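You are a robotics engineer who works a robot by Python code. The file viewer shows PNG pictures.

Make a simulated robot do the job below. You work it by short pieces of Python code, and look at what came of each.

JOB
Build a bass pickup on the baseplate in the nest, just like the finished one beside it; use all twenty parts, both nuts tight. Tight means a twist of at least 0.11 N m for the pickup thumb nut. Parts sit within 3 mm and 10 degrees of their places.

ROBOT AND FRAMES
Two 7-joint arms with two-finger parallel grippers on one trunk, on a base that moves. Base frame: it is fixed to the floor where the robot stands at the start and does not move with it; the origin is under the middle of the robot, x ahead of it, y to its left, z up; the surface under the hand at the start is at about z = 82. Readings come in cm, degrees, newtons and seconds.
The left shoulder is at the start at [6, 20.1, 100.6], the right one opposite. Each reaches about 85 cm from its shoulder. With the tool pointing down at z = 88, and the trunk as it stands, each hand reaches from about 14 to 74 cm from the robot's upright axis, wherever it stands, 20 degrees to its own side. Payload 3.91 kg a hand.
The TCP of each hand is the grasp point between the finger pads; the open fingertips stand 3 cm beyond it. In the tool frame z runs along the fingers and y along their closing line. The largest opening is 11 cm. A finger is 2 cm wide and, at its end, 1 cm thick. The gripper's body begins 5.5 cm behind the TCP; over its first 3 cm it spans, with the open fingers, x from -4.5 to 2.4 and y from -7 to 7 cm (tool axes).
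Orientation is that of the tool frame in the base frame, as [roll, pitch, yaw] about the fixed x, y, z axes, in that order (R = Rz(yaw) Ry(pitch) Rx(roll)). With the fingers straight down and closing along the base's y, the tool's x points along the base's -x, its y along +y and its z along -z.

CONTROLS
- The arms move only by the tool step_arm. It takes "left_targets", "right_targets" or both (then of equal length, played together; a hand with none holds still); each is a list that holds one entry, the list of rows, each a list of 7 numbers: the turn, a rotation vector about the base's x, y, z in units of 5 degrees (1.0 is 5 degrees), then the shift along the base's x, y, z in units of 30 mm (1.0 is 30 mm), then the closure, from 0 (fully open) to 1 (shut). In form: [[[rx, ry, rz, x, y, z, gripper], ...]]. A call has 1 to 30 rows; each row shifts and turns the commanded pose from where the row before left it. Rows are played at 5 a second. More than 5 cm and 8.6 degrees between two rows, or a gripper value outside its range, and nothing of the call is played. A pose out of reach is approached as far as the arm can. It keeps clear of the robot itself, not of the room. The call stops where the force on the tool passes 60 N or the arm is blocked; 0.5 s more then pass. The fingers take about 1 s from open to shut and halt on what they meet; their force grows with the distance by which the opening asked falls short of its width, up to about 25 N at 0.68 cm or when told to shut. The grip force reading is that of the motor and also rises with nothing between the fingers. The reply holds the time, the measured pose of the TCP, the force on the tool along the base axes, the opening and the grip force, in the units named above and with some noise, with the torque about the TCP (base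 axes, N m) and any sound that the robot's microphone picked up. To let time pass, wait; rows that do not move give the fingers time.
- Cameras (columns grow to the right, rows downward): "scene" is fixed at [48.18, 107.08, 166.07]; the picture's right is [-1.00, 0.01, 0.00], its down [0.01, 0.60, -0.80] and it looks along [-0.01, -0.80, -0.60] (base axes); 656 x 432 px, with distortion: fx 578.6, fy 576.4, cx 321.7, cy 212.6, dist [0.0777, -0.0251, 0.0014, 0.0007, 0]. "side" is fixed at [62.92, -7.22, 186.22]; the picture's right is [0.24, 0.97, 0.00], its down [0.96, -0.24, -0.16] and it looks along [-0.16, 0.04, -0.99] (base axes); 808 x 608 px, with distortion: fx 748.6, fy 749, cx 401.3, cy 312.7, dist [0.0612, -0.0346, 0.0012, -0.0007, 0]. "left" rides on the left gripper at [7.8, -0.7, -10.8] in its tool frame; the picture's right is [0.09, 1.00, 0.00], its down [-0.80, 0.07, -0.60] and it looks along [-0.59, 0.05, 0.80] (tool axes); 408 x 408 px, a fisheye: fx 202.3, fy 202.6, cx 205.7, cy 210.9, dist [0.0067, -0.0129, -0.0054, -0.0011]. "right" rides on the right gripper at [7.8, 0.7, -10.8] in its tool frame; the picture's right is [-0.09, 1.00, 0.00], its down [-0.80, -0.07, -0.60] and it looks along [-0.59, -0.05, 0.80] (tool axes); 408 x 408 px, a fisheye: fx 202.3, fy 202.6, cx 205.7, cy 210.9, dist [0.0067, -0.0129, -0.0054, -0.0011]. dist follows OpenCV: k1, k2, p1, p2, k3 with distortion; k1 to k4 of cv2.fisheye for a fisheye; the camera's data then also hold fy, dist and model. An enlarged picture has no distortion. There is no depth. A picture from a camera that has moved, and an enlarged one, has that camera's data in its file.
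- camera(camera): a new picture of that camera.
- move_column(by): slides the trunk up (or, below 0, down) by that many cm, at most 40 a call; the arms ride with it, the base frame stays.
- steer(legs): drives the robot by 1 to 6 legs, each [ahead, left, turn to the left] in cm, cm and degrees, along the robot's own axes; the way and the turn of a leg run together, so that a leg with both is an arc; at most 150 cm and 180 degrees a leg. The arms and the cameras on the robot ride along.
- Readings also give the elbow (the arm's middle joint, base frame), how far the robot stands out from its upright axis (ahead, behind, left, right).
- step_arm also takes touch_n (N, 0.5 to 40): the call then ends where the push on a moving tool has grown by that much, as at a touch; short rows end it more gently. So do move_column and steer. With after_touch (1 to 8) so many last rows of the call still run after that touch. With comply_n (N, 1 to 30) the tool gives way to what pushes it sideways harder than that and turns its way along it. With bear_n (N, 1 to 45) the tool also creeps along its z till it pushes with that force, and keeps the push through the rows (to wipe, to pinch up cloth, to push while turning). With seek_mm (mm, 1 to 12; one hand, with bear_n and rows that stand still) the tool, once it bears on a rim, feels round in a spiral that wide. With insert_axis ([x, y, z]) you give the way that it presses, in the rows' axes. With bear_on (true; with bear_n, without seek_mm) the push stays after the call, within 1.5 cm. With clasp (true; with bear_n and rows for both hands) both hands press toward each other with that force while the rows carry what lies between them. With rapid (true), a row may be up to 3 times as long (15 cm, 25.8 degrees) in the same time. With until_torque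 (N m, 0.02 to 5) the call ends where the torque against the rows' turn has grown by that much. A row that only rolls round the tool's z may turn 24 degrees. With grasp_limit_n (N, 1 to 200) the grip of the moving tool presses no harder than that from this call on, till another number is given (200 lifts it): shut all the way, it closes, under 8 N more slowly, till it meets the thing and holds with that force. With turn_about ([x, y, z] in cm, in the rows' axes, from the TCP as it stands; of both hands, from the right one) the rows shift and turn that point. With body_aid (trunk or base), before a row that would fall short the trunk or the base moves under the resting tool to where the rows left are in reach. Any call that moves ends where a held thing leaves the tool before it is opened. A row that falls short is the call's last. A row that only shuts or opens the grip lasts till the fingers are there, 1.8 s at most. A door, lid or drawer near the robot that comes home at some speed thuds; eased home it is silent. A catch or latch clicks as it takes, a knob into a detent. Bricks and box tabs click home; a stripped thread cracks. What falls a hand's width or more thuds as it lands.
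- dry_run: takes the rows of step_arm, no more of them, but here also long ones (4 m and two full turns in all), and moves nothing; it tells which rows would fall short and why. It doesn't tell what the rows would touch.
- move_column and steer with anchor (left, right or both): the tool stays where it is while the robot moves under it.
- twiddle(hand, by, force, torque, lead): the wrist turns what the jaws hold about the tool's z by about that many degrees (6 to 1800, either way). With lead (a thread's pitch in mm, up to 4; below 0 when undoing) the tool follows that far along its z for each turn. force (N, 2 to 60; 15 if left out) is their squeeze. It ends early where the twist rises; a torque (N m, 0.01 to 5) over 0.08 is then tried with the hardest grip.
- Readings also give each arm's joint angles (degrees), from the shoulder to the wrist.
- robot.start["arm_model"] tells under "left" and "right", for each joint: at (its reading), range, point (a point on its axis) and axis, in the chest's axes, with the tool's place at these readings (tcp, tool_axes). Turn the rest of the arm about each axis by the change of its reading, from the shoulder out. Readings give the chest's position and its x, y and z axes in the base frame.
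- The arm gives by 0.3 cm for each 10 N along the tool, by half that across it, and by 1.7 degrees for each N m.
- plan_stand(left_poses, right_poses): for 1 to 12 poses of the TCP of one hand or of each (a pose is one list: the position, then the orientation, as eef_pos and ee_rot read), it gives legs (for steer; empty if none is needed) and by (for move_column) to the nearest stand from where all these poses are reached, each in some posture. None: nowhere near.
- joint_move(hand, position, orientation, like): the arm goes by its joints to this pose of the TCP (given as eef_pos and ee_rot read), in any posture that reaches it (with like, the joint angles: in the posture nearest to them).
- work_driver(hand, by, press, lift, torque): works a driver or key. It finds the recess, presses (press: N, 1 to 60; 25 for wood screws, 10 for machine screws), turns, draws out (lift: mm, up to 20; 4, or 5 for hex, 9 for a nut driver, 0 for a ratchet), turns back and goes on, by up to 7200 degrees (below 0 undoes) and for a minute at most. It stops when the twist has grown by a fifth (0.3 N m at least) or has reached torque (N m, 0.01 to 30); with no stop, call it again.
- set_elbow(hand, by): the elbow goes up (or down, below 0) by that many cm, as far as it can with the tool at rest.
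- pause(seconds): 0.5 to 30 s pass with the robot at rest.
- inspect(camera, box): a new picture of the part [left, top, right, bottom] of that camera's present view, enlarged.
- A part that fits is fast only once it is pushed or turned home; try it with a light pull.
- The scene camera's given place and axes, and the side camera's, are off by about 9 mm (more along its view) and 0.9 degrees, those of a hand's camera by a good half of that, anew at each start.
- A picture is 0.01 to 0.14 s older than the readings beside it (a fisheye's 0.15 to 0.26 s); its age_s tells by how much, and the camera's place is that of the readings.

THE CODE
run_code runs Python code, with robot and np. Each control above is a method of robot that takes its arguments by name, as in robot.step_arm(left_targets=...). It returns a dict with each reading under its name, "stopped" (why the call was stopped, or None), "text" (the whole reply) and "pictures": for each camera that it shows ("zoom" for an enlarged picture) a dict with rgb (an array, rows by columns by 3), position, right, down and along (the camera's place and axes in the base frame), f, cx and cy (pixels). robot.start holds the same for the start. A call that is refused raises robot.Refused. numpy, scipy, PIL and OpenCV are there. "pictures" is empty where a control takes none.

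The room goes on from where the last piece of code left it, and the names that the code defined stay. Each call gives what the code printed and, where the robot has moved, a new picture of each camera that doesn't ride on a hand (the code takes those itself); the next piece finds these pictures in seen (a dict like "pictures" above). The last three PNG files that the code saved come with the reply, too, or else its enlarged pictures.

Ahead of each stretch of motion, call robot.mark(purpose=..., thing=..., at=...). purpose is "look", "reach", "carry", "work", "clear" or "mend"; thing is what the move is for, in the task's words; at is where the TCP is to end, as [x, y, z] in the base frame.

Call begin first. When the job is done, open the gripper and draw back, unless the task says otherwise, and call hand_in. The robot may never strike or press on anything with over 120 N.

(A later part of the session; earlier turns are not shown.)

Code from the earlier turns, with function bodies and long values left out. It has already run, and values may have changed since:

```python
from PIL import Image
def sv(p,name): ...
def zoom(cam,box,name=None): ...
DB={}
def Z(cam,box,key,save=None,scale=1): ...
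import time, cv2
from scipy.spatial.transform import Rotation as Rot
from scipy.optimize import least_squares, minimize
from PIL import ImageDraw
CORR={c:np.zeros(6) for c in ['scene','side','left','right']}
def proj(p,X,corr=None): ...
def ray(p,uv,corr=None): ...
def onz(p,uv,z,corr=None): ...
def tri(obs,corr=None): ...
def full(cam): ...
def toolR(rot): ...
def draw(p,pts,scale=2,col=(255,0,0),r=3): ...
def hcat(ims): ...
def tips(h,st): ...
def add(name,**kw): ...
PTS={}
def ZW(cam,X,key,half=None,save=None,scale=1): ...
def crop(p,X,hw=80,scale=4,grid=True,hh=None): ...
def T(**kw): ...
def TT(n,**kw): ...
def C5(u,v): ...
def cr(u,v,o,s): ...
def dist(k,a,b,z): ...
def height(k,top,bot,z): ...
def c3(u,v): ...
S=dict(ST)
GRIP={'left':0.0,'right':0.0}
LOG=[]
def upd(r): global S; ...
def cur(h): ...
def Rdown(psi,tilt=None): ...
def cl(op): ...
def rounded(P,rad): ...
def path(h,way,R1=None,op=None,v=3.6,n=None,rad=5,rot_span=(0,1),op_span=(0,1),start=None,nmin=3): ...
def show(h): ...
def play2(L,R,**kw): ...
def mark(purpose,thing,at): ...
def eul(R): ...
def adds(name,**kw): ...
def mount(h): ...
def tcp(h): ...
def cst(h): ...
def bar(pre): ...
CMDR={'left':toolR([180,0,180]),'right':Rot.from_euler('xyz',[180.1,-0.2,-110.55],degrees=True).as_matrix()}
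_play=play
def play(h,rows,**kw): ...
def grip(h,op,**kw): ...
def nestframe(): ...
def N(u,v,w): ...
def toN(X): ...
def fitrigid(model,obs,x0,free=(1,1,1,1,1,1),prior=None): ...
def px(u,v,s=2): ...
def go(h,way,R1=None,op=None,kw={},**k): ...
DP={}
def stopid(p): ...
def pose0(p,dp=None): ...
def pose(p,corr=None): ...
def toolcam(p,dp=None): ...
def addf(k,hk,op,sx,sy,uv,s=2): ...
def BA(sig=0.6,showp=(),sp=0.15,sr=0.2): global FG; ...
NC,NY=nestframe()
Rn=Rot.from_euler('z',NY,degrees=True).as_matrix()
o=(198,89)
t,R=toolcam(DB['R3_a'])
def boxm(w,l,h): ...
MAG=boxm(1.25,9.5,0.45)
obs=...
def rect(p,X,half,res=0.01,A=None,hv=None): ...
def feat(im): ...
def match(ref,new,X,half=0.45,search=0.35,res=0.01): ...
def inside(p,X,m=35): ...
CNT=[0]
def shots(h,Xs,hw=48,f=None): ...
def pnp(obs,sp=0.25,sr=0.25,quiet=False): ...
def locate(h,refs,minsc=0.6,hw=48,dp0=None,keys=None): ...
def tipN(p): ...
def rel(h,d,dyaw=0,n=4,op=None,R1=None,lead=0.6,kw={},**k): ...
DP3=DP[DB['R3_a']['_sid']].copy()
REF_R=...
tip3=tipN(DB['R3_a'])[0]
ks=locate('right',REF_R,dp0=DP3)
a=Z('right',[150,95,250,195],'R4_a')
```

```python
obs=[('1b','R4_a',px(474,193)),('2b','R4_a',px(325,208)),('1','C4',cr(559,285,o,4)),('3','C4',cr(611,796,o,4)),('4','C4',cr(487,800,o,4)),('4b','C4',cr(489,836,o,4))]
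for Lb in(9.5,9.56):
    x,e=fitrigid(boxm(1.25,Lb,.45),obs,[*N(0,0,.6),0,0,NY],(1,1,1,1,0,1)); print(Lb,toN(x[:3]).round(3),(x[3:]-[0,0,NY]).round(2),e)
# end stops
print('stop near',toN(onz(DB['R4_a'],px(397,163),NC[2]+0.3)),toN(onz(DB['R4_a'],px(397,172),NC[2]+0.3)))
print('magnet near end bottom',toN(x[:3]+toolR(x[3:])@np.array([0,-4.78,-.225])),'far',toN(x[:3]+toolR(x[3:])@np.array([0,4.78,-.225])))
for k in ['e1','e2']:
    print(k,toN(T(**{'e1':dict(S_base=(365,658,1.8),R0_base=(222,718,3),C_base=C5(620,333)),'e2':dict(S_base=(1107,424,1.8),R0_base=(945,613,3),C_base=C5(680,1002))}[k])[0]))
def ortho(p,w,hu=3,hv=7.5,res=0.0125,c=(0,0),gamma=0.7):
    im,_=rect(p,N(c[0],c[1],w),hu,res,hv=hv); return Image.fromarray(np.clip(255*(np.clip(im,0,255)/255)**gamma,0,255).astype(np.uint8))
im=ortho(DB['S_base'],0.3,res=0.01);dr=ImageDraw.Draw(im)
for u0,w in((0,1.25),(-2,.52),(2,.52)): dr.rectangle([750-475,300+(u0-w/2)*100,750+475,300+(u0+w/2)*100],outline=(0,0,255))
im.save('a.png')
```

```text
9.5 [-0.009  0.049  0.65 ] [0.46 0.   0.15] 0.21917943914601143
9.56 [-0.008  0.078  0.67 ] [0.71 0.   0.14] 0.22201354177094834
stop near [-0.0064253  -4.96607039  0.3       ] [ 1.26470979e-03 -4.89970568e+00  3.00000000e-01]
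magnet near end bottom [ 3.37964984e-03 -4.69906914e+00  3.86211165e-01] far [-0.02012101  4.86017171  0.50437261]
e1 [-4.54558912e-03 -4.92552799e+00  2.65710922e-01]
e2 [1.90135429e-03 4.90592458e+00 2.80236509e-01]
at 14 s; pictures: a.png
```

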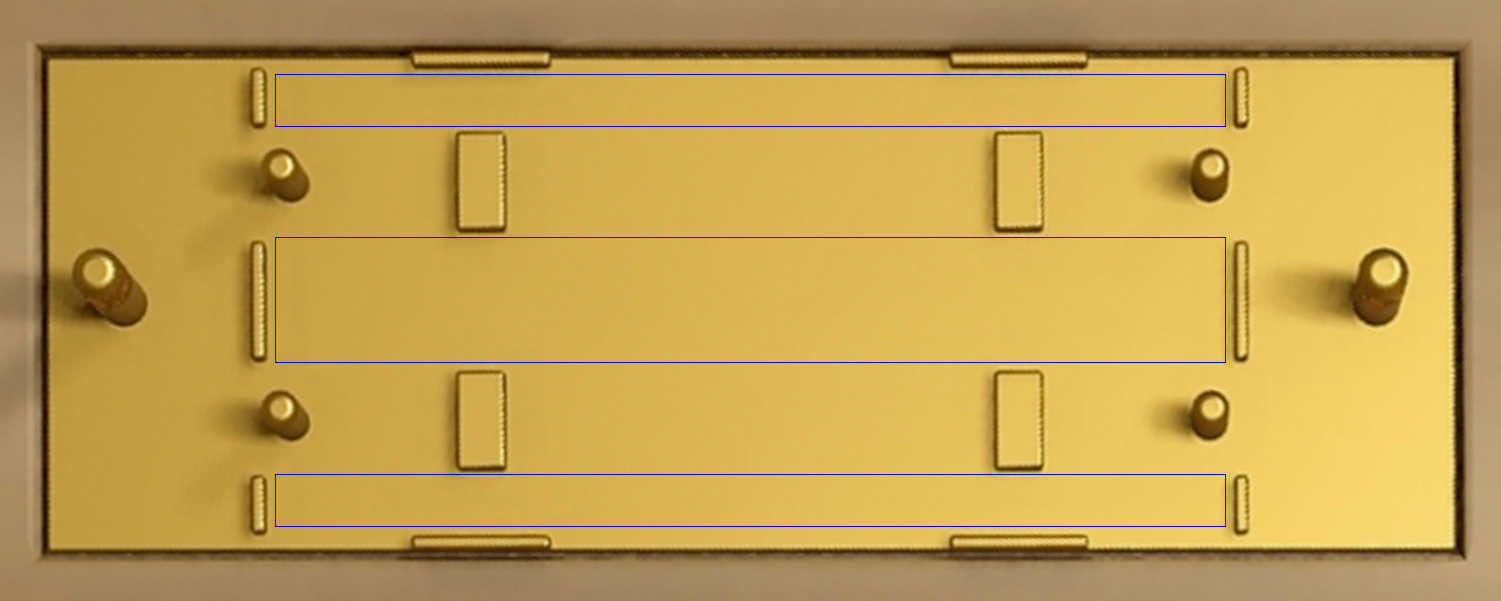

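```python
def down(h,lat,dz,step=0.1,touch=3.0,dyaw=0,fast=0.0,**kw):
    g=GRIP[h]; rows=[[0,0,dyaw/5,lat[0]/3,lat[1]/3,-min(0.05,dz)/3 if fast==0 else -fast*0.3/3,g]]
    done=0.05 if fast==0 else fast*0.3
    if fast:
        m=max(1,int(np.ceil(fast*0.7/0.45)))
        for i in range(m): rows.append([0,0,0,0,0,-fast*0.7/m/3,g])
        done=fast
    n=int(np.ceil((dz-done)/step-1e-6))
    for i in range(n): rows.append([0,0,0,0,0,-(dz-done)/n/3,g])
    return play(h,[[float(a) for a in r] for r in rows],touch_n=touch,**kw)
r=down('right',Rn@[0.01,-0.06,0],0.6,dyaw=-0.1)
print(r['text'][:300])
ks=locate('right',REF_R,dp0=np.zeros(6)); print(tipN(DB[ks[0]]))
a=Z('right',[150,95,250,195],'R5_a')
ZW('scene',N(0,0,1),'C5'); hcat([draw(a,[PTS[k] for k in('pn1','pn2','stA')]),crop(DB['C5'],N(0,1,0.5),100,4)]).save('a.png')
```

```text
right t 14.7 pos [51.57, -12.02, 86.84] rot [179.6, -0.1, -86.6] F [0.6, 0.9, -0.7] Tq [0.03, 0.01, 0.0] open 1.23 gf 15.0 | stopped: stopped in row 3 (right hand): the force on the tool changed by as much as was asked; the commanded pose now lies on the row's line, as far along as the tool got  []
time: 14.7
left_eef_pos: [43.15, 10.91, 109.87]
left_ee_rot: [-179.9, -0.1, 180.0]
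left_contact_force: [0.3, -0.4, 0.3]
left_ft_torque: [-0.02, -0.03, 0.02]
left_opening: 11.02
left_grip_force: 0.1
left_joint angles: [-25.1, 19.3, 2.5, 84.1, -18.6, 86.4, 30.3]
left_elbow: [16.07, 26.84, 132.35]
righ
pnp n 8 err [0.2 0.1 0.3 0.3 0.1 0.2 0.1 0.4] dp [-0.11  0.05 -0.13] [-0.06 -0.05 -0.19]
scores [0.96, 0.99, 0.95, 0.98, 0.75, 0.98, 0.96, 0.95]
(array([-0.08020539, -0.09679366,  0.40368618]), array([ 1.79721945e+02,  7.33438776e-02, -8.66393816e+01]))
crop origin 230 143 scale 4
at 15 s; pictures: scene, side, a.png
```

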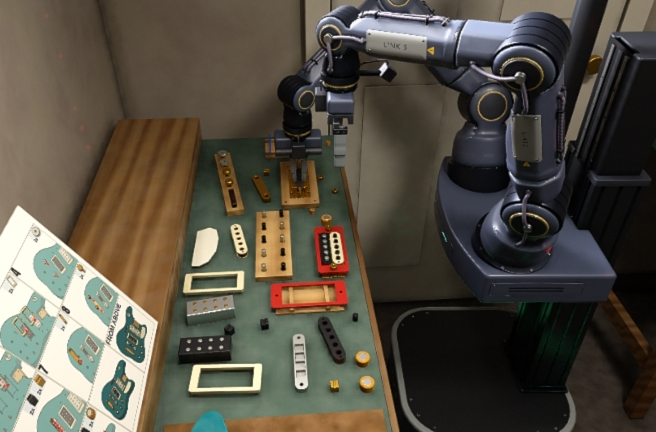

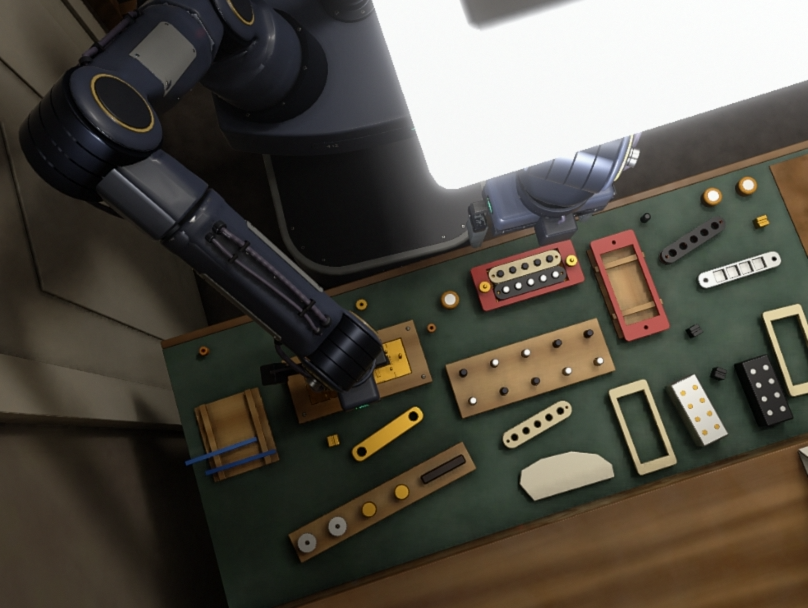

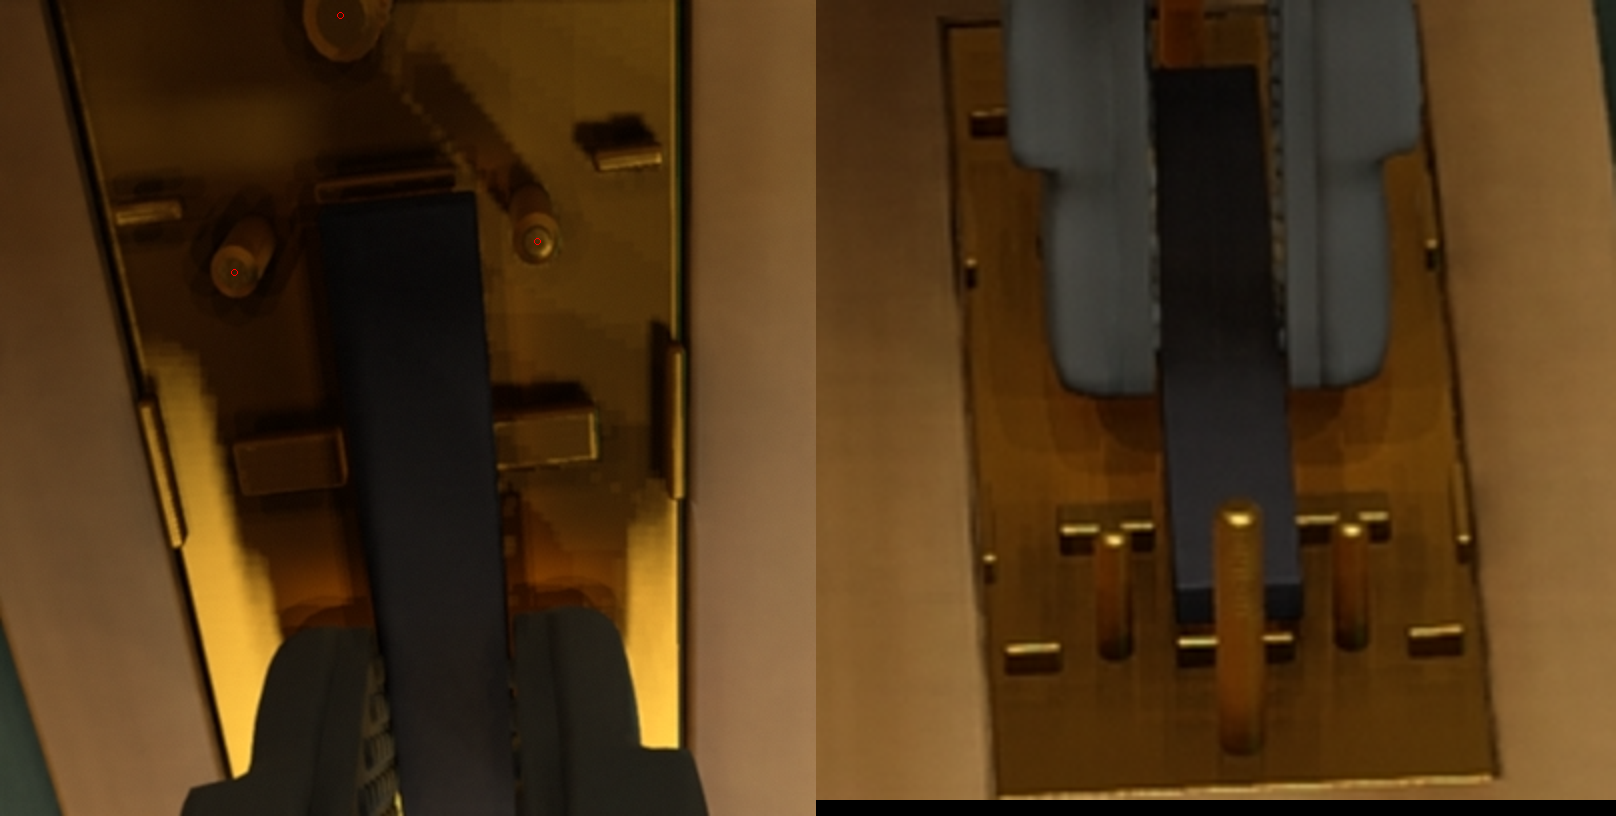

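```python
CMDR['right']=Rot.from_euler('z',-0.1,degrees=True).as_matrix()@CMDR['right']
g=GRIP['right']; d=Rn@[0.08,0.03,0]
rows=[[0,0,0.2/5,d[0]/3,d[1]/3,0.02/3,g],[0,0,0,0,0,-0.02/3,g]]+[[0,0,0,0,0,-0.08/3,g]]*6
r=play('right',rows,touch_n=3.0)
if r['stopped']: CMDR['right']=Rot.from_euler('z',0.2,degrees=True).as_matrix()@CMDR['right']
ks=locate('right',REF_R,dp0=np.zeros(6)); print(tipN(DB[ks[0]]))
a=Z('right',[150,95,250,195],'R6_a')
ZW('scene',N(0,0,1),'C6'); hcat([draw(a,[PTS[k] for k in('pn1','pn2','stA')]),crop(DB['C6'],N(0,1,0.5),100,4)]).save('a.png')
```

```text
right t 16.7 pos [51.76, -12.13, 86.85] rot [179.6, -0.1, -86.6] F [-0.2, 0.3, -0.1] Tq [0.05, 0.0, 0.0] open 1.23 gf 14.7 | stopped: stopped in row 7 (right hand): the force on the tool changed by as much as was asked; the commanded pose now lies on the row's line, as far along as the tool got  []
pnp n 8 err [0.1 0.2 0.3 0.1 0.2 0.3 0.1 0.4] dp [-0.16  0.01 -0.17] [-0.07 -0.01 -0.04]
scores [0.97, 0.99, 0.94, 0.99, 0.72, 0.98, 0.96, 0.95]
(array([ 0.05115513, -0.12934862,  0.41048525]), array([ 1.79755781e+02,  5.19367041e-02, -8.66368458e+01]))
crop origin 230 143 scale 4
at 17 s; pictures: scene, side, a.png
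```

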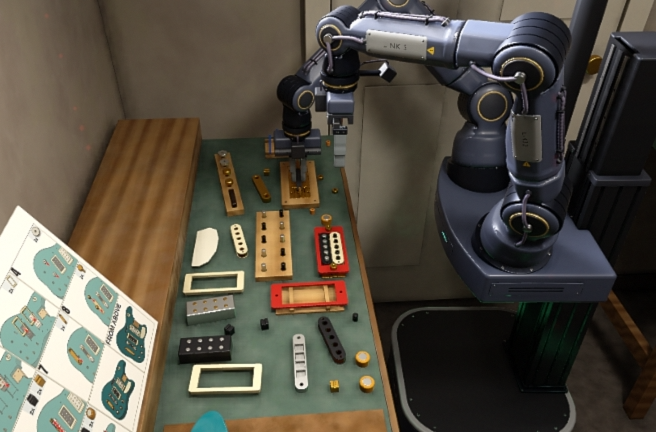

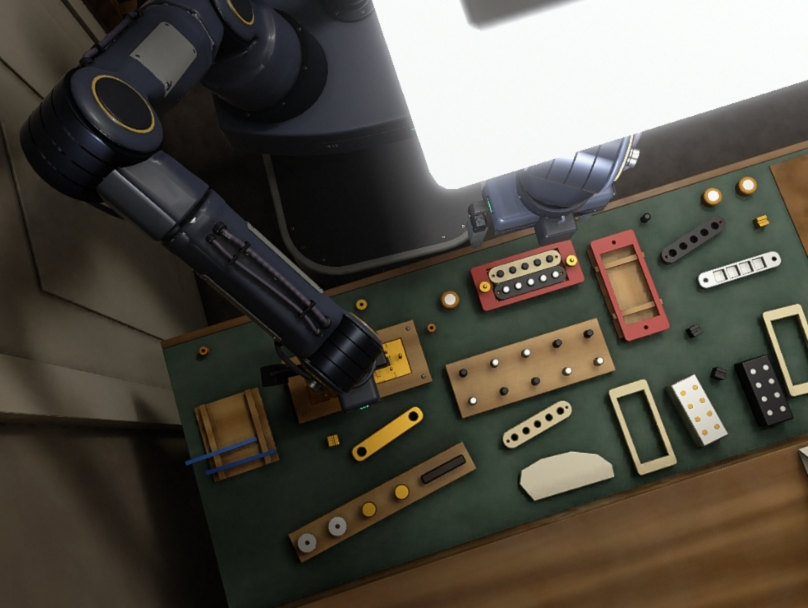

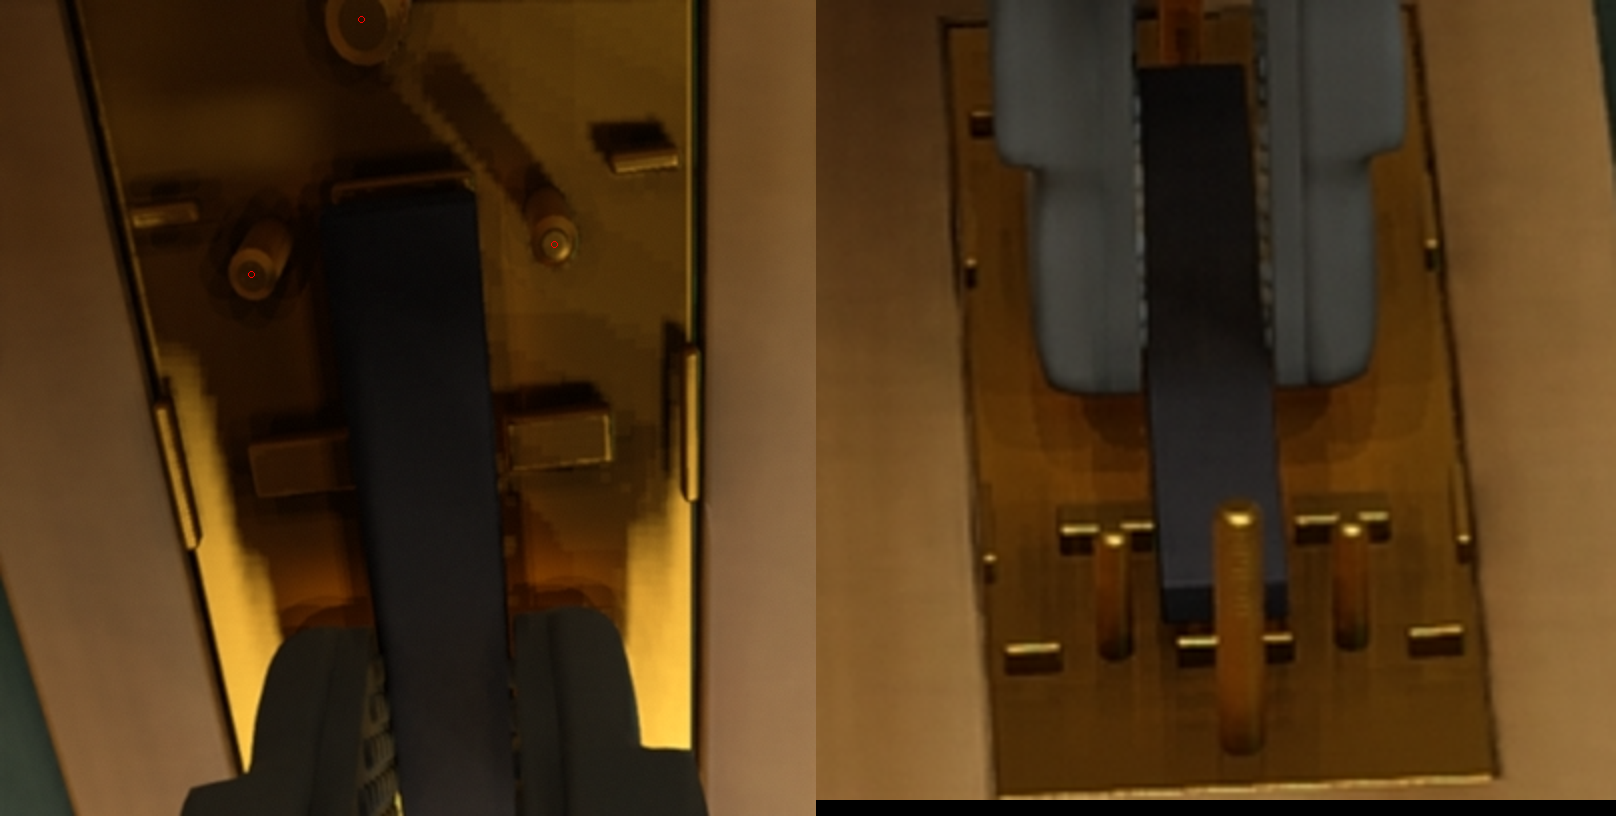

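```python
g=GRIP['right']; d=Rn@[-0.06,0.13,0]
rows=[[0,0,0.3/5/4,d[0]/12,d[1]/12,-0.02/3,g]]*4+[[0,0,0,0,0,-0.07/3,g]]*7
r=play('right',rows,touch_n=4.0)
if r['stopped']: CMDR['right']=Rot.from_euler('z',0.3,degrees=True).as_matrix()@CMDR['right']
ks=locate('right',REF_R,dp0=np.zeros(6)); print(tipN(DB[ks[0]]))
a=Z('right',[150,95,250,195],'R6_a')
ZW('scene',N(0,0,1),'C6'); hcat([draw(a,[PTS[k] for k in('pn1','pn2','stA')]),crop(DB['C6'],N(0,1,0.5),100,4)]).save('a.png')
for l in LOG[-5:]: print(l['right_joint angles'],l['chest position'])
```

```text
right t 19.2 pos [51.62, -11.92, 86.46] rot [179.9, 0.3, -86.2] F [-0.8, 0.6, -0.3] Tq [-0.05, 0.01, -0.01] open 1.23 gf 14.7 | stopped: stopped in row 10 (right hand): the force on the tool changed by as much as was asked; the commanded pose now lies on the row's line, as far along as the tool got  []
pnp n 8 err [0.4 0.3 0.8 0.5 0.2 0.1 0.2 0.6] dp [-0.1   0.09 -0.06] [ 0.   -0.04 -0.01]
scores [0.95, 0.98, 0.86, 0.9, 0.73, 0.98, 0.96, 0.94]
(array([-0.05260116,  0.05690056,  0.0583728 ]), array([179.65189456,   0.49953013, -86.16640517]))
crop origin 230 143 scale 4
[-1.0, 43.6, 17.7, 88.2, -36.3, 60.7, -58.0] [0.24, -0.05, 100.58]
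[-0.8, 44.8, 17.2, 88.3, -36.9, 59.4, -57.8] [0.24, -0.06, 100.58]
[-1.1, 44.8, 16.8, 88.2, -37.1, 59.6, -57.1] [0.24, -0.05, 100.58]
[-1.2, 45.0, 16.8, 87.9, -37.0, 59.7, -57.3] [0.24, -0.05, 100.58]
[-0.9, 45.2, 16.9, 88.3, -37.0, 59.0, -57.6] [0.24, -0.05, 100.58]
at 19 s; pictures: scene, side, a.png
```

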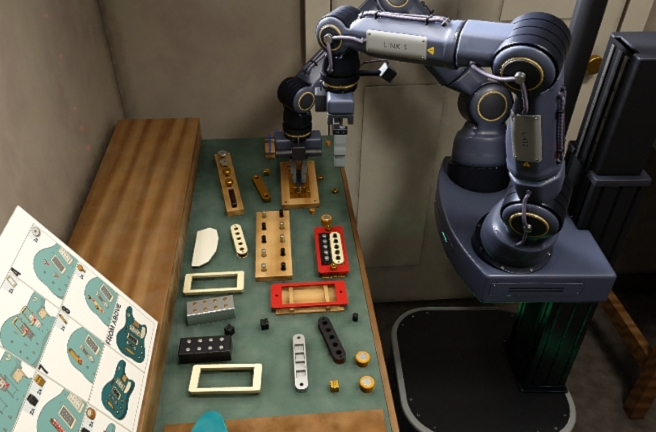

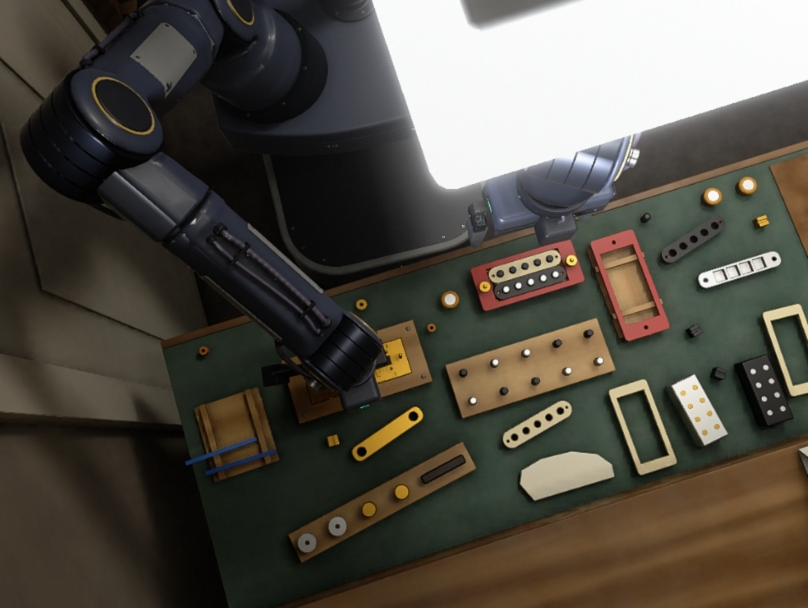

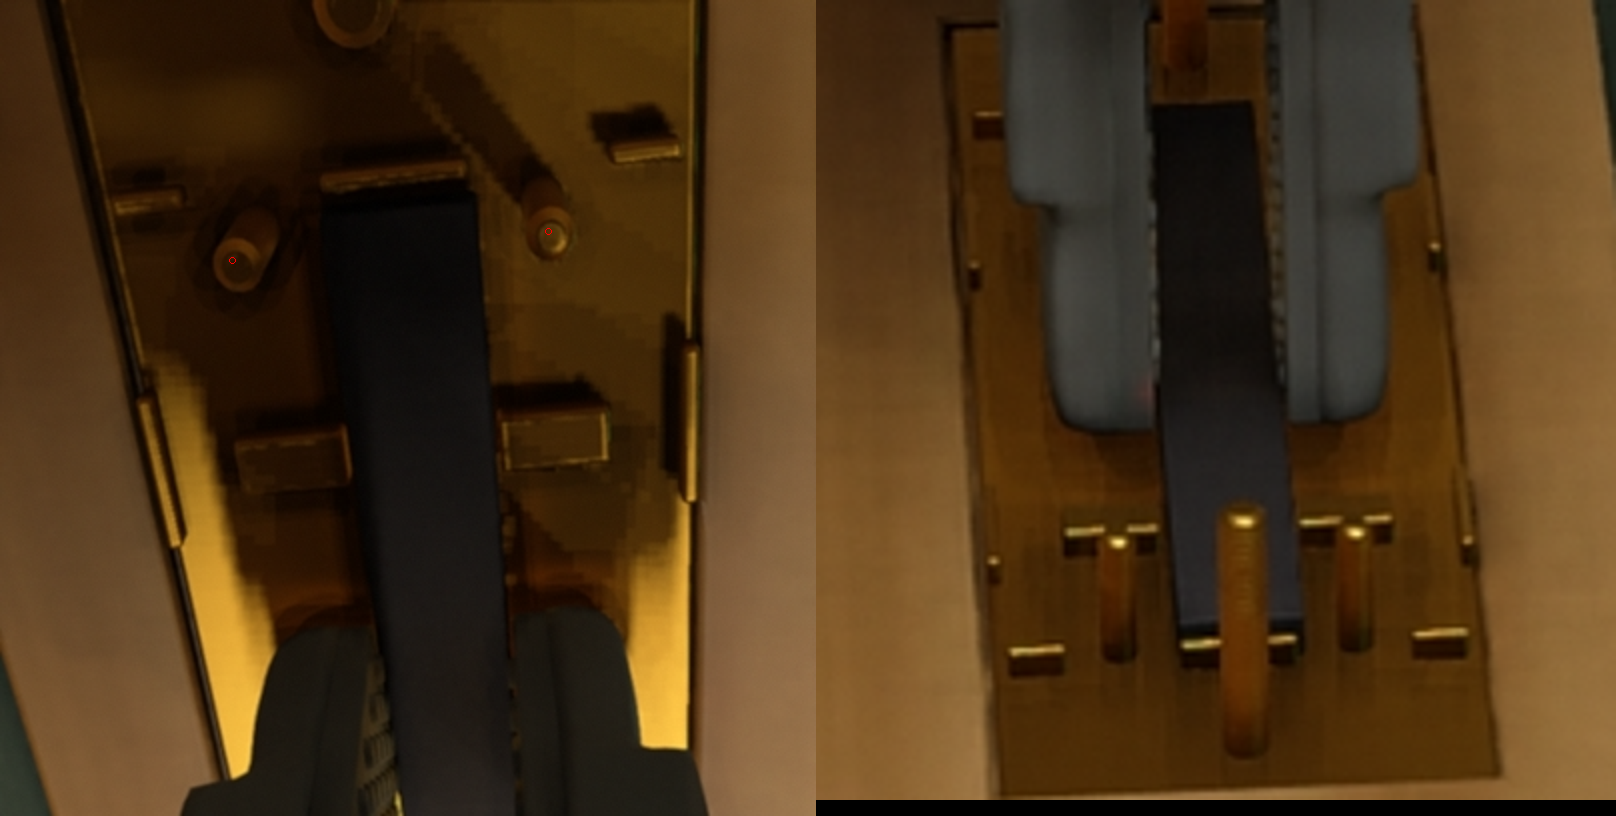

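```python
EST={}
def setest(h,k):
    t,R=toolcam(DB[k]); EST[h]=t+R@[0,0,3]+np.array([0,0,3.0]); return EST[h]   # TCP, as if upright over the fingertips
def play(h,rows,**kw):
    r=_play(h,rows,**kw)
    n=len(rows)
    if r['stopped']:
        import re; m=re.search(r'row (\d+)',r['stopped']); n=max(1,int(m.group(1))-2) if m else 0
    for w in rows[:n]:
        CMDR[h]=Rot.from_rotvec(np.radians(np.array(w[:3])*5)).as_matrix()@CMDR[h]
        if h in EST: EST[h]=EST[h]+np.array(w[3:6])*3
    return r
def _play(h,rows,**kw):
    r=upd(robot.step_arm(**{h+'_targets':[[[float(a) for a in w] for w in rows]]},**kw)); GRIP[h]=rows[-1][6]; show(h); return r
def show(h):
    print(h,'t',S['time'],'pos',S[h+'_eef_pos'],'rot',S[h+'_ee_rot'],'F',S.get(h+'_mean force',S[h+'_contact_force']),'Tq',S[h+'_ft_torque'],'open',S[h+'_opening'],'gf',S[h+'_grip_force'],'|',(S['stopped'] or '')[:75],[l for l in S['text'].split('\n') if 'sound' in l or 'hear' in l or 'click' in l or 'thud' in l])
def go(h,way,R1=None,op=None,kw={},pre=[],**k):
    rows=pre+path(h,way,R1,op,start=(EST[h],CMDR[h]),**k); return play(h,rows,**kw)
setest('right',ks[0])
bc,by_,_=bar('b'); print(bc,by_)
p=EST['right'].copy()
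mark('clear','magnet',p+[0,0,4])
grip('right',1.9)
hv=bc+[0,0,1.4+3]
mark('reach','blue spacer bar',bc+[0,0,2.65])
go('right',[p+[0,0,4.8],[bc[0],bc[1],p[2]+4.8],hv],Rdown(270+by_),op=1.3,op_span=(0.3,0.6),rad=3,v=3.2)
REF_RK=[(PTS['rail3'],'R1_a',.45),((PTS['a1']+PTS['a2'])/2,'R1_a',.45),((PTS['b1']+PTS['b2'])/2,'R1_a',.45),(PTS['V1'],'R1_c',.4)]
ks=locate('right',REF_RK,minsc=0.5); print(setest('right',ks[0]),hv,eul(toolcam(DB[ks[0]])[1]))
a=Z('right',[130,70,290,230],'R7_a');draw(a,[PTS[k] for k in('a1','a2','a3','a4','b1','b2','b3','b4','rail3')]).save('a.png')
ZW('side',NC,'S7'); ortho(DB['S7'],0.4,res=0.0125).save('b.png')
```

```text
[ 59.73297663 -29.61090323  83.98950353] 3.7209889026057863
right t 20.1 pos [51.6, -11.93, 86.42] rot [179.6, 0.5, -86.2] F [0.08, -0.05, -0.18] Tq [-0.01, 0.0, 0.0] open 1.92 gf 0.1 |  []
right t 22.8 pos [59.79, -29.71, 88.27] rot [179.7, 0.5, -86.1] F [-0.4, -0.5, -0.4] Tq [0.02, 0.01, -0.02] open 1.35 gf 0.0 |  []
pnp n 1 err [0.] dp [0.04 0.   0.  ] [-0.    0.14  0.02]
scores [0, 0, 0.61, 0]
[ 59.68462479 -29.5143029   88.36050348] [ 59.73297663 -29.61090323  88.38950353] [179.71320886   0.72475051 -85.96602818]
at 23 s; pictures: scene, side, a.png, b.png
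```

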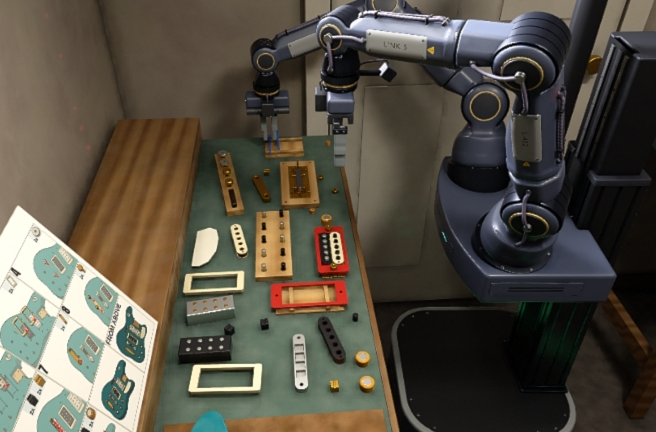

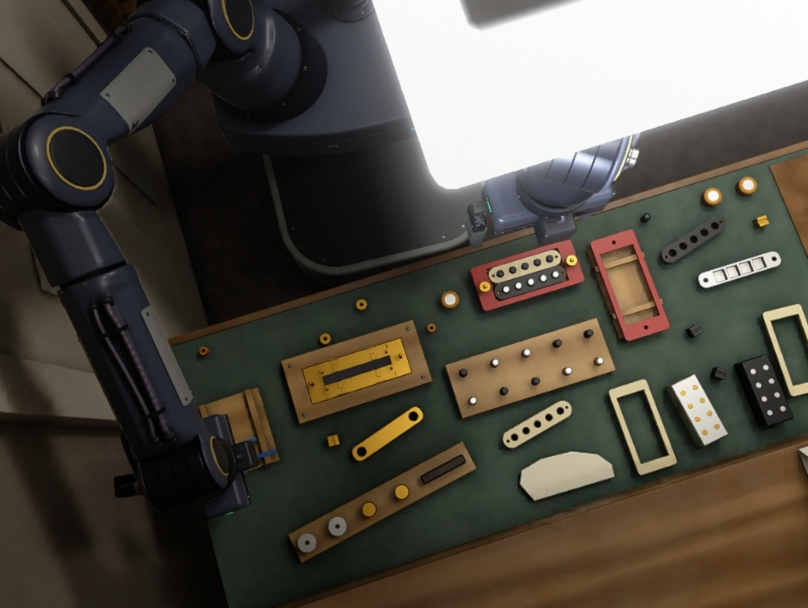

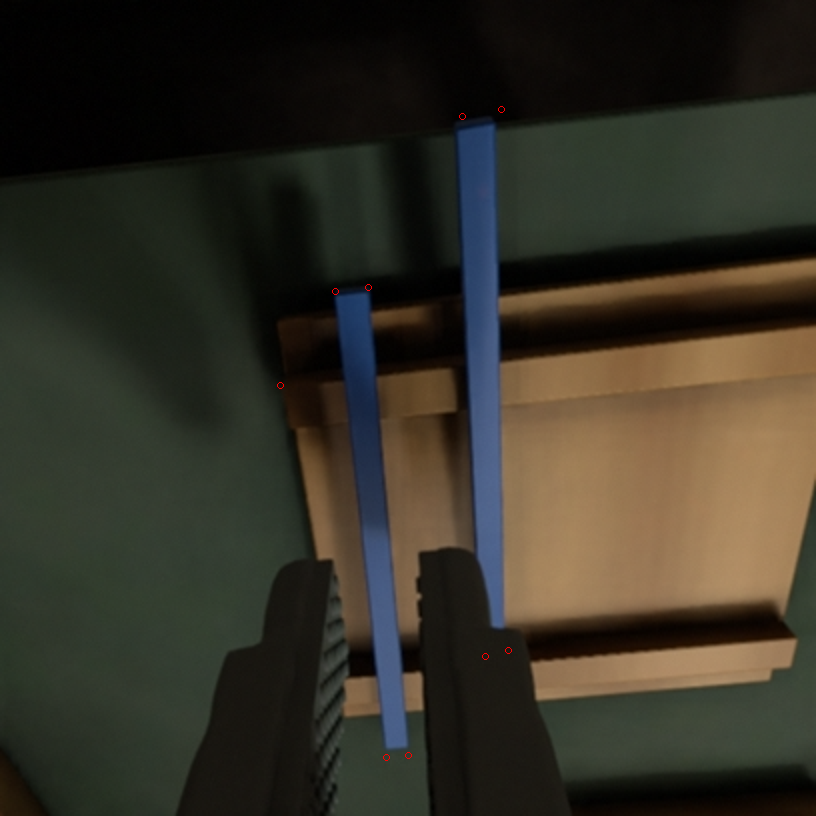

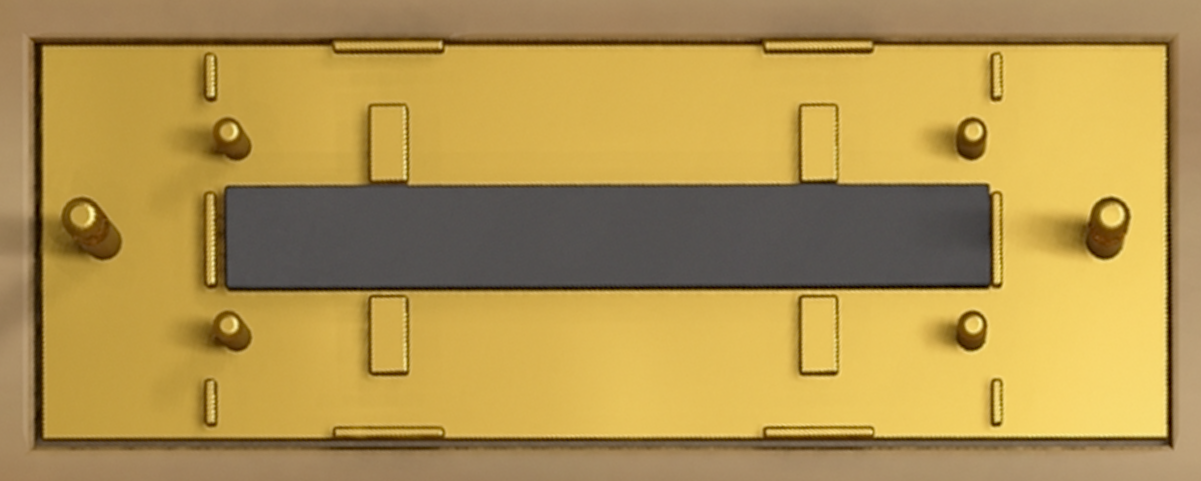

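```python
PTS['rail1']=T(S_bars=(706,46,1.5),R0_bars=(757,274,3))[0]
DP.pop(DB['R7_a']['_sid'],None)
pnp([(PTS[n],'R7_a',px(*uv)) for n,uv in dict(b2=(336,294),b1=(369,290),b4=(387,749),b3=(408,747),a2=(456,127),a1=(495,123),rail1=(797,637)).items()])
print(setest('right','R7_a'),eul(toolcam(DB['R7_a'])[1]))
tg=bc+[0,0,-0.45+0.10+3.0]
print(tg-EST['right'])
rel('right',tg-EST['right'],n=4)
ZW('scene',tg-[0,0,3],'C8'); a=Z('right',[130,70,290,230],'R8_a')
hcat([draw(a,[PTS[k] for k in('a1','a2','a3','a4','b1','b2','b3','b4','rail3','rail1')]),crop(DB['C8'],tg-[0,0,3],100,4)]).save('a.png')
```

```text
pnp n 7 err [0.6 0.7 0.8 0.2 0.9 1.2 0.8] dp [-0.09 -0.19 -0.04] [-0.08  0.06  0.52]
[ 59.65973665 -29.63005266  88.83890974] [179.89689444   0.58162568 -86.00256599]
[ 0.07323997  0.01914943 -2.19940621]
right t 23.9 pos [59.92, -29.74, 86.1] rot [179.8, 0.5, -86.1] F [0.0, -0.7, -0.6] Tq [0.0, 0.01, -0.02] open 1.35 gf 0.1 |  []
crop origin 227 121 scale 4
at 24 s; pictures: scene, side, a.png
```

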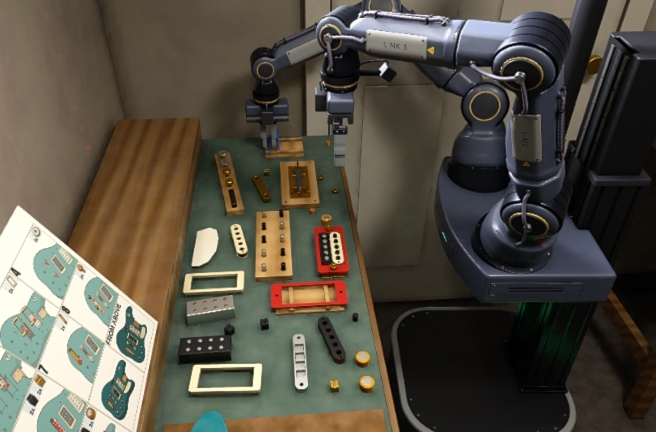

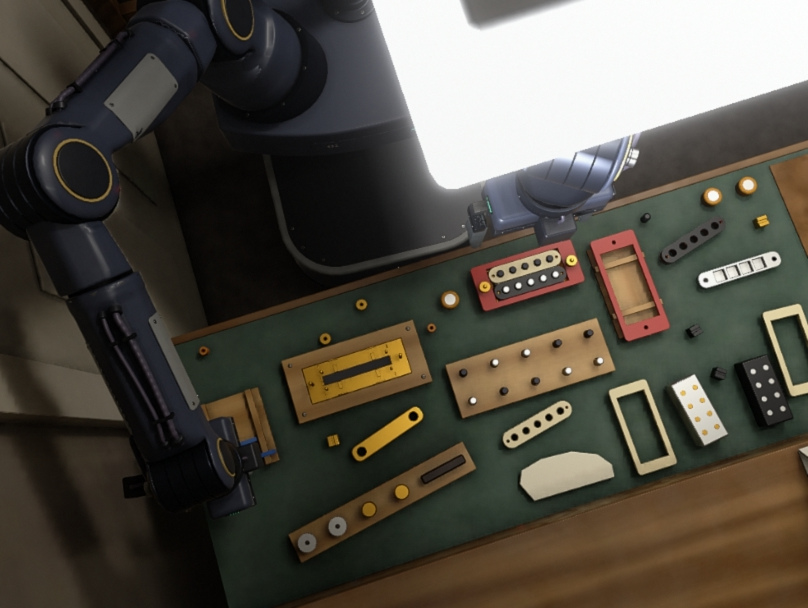

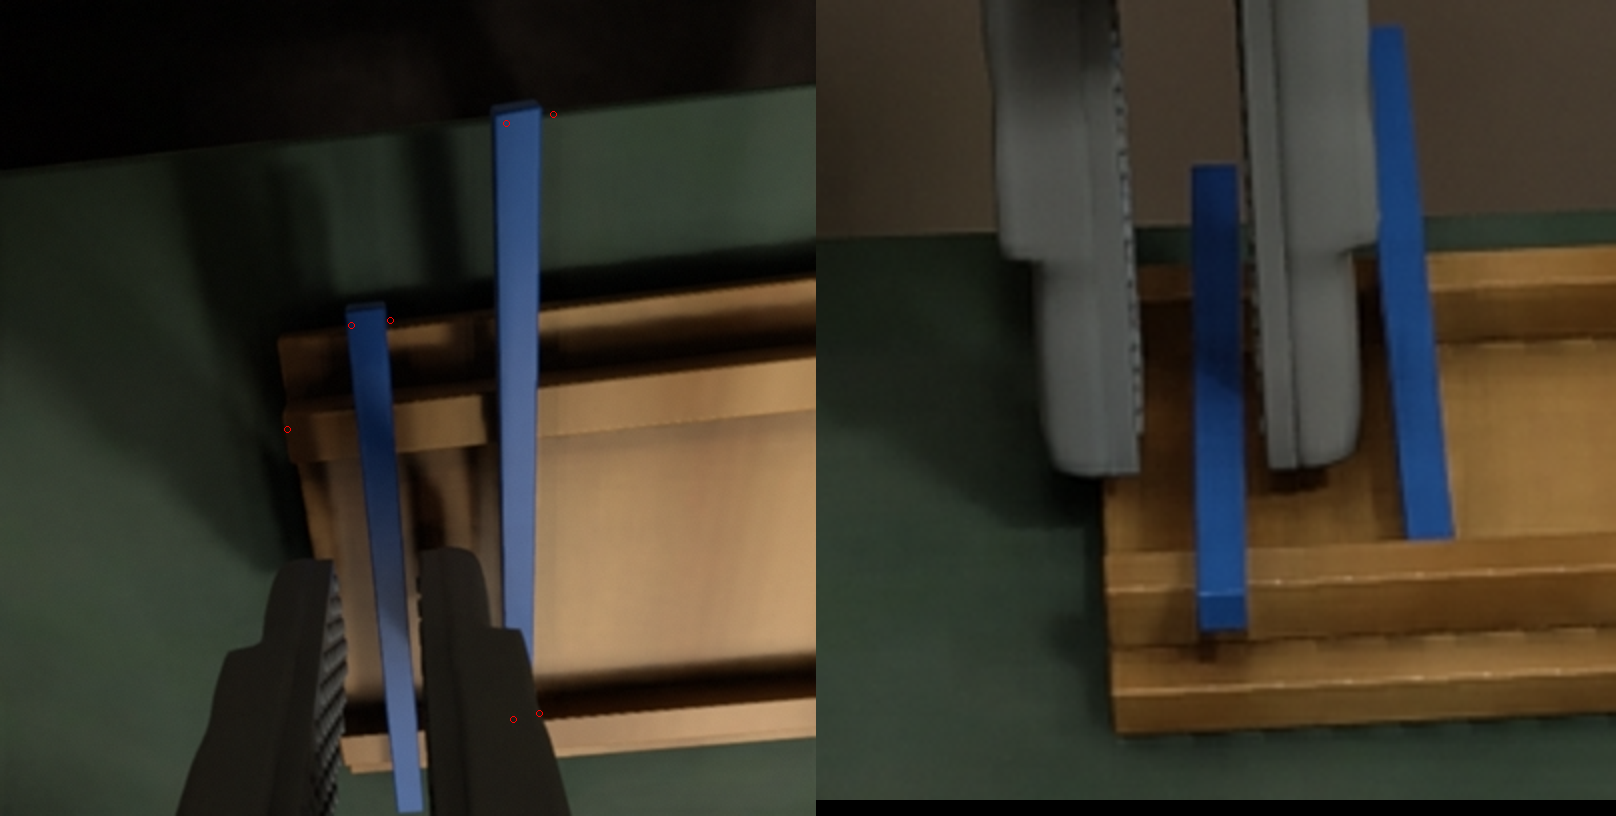

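```python
def pnp(obs,sp=0.25,sr=0.25,quiet=False,fo=()):
    p=DB[obs[0][1]]; pose0(p); sid=p['_sid']
    def res(d):
        co=dict(CORR);co['dp']={sid:d}
        r=[(proj(DB[k],np.array(X),co)-uv)/0.6 for X,k,uv in obs]
        if fo:
            t,R=toolcam(p,co['dp']); r+=[(proj(DB[k],t+R@np.array(q))-uv)/0.6 for q,k,uv in fo]
        return np.concatenate(r+[d[:3]/np.radians(sr),d[3:]/sp])
    s=least_squares(res,np.zeros(6),loss='soft_l1',f_scale=1.5,x_scale=[.004]*3+[.1]*3); DP[sid]=s.x
    e=np.linalg.norm(s.fun[:-6].reshape(-1,2),axis=1)*0.6
    if not quiet: print('pnp n',len(obs),'err',e.round(1),'dp',np.degrees(s.x[:3]).round(2),s.x[3:].round(2))
    return e
ob=[(PTS[n],'R8_a',px(*uv)) for n,uv in dict(b2=(346,313),b1=(385,308),b4=(399,813),b3=(422,810),a2=(496,116),a1=(542,109)).items()]
pnp(ob); print(setest('right','R8_a')-bc,eul(toolcam(DB['R8_a'])[1]))
o=(227,121); w=1.35/2+FG[2]
pnp(ob,fo=[((-FG[0],-w,3),'C8',cr(323,473,o,4)),((-FG[0],w,3),'C8',cr(453,468,o,4))]); print(setest('right','R8_a')-bc,eul(toolcam(DB['R8_a'])[1]))
print([(proj(DB['C8'],PTS[n])-cr(*uv,o,4)).round(1) for n,uv in dict(b2=(376,166),b1=(421,165),b4=(383,597),b3=(430,596)).items()])
print('blue h',height('C8',cr(406,596,o,4),cr(406,630,o,4),bc[2]), 'w',dist('C8',cr(382,612,o,4),cr(431,611,o,4),bc[2]-.2))
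```

```text
pnp n 6 err [0.7 0.6 0.7 0.3 0.1 0.9] dp [-0.01  0.02  0.09] [-0.07  0.07  0.41]
[0.19546275 0.0926823  2.54713223] [179.84625385   0.68931175 -85.94673799]
pnp n 6 err [0.6 0.9 0.8 1.1 0.8 1.7 1.3 1.4] dp [0.24 0.02 0.06] [-0.08  0.03  0.28]
[0.18856383 0.11104161 2.45395155] [179.86632048   0.93282489 -85.97426717]
[array([-0.3,  0.2]), array([-0.2,  0.3]), array([-0.4, -0.1]), array([-0.4, -0.2])]
blue h 0.443 w 0.546
at 24 s; pictures: none, as the robot has not moved
```

```python
g=GRIP['right']
play('right',[[0,0,0,-0.13/3,-0.06/3,0.16/3,g],[0,0,0,0,0,0,1.0]],grasp_limit_n=15)
def plate_off(key):
    """shift of the baseplate in its pocket, from the side camera against its first picture"""
    out=[]
    for X in [PTS['stA'],PTS['stB'],PTS['pn1'],PTS['pn2'],PTS['pn3'],PTS['pn4']]:
        uv,sc=match(DB['S_base'],DB[key],X,0.22,0.15)
        out.append(np.r_[(toN(onz(DB[key],uv,X[2]))-toN(X))[:2],sc] if uv is not None else [np.nan]*3)
    return np.array(out).round(3)
print(plate_off('S7'))
a=Z('right',[160,110,260,210],'R9_a');b=Z('right',[170,160,250,240],'R9_b')
hcat([draw(a,[]),draw(b,[])]).save('a.png')
```

```text
right t 25.2 pos [59.89, -29.72, 86.41] rot [-180.0, 0.1, -86.1] F [-0.2, -0.3, 0.0] Tq [-0.01, -0.01, 0.0] open 0.49 gf 14.7 |  []
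[[-0.03   0.036  0.987]
 [-0.033  0.045  0.983]
 [-0.031  0.036  0.988]
 [-0.03   0.04   0.99 ]
 [-0.032  0.044  0.984]
 [-0.032  0.044  0.986]]
at 25 s; pictures: scene, side, a.png
```

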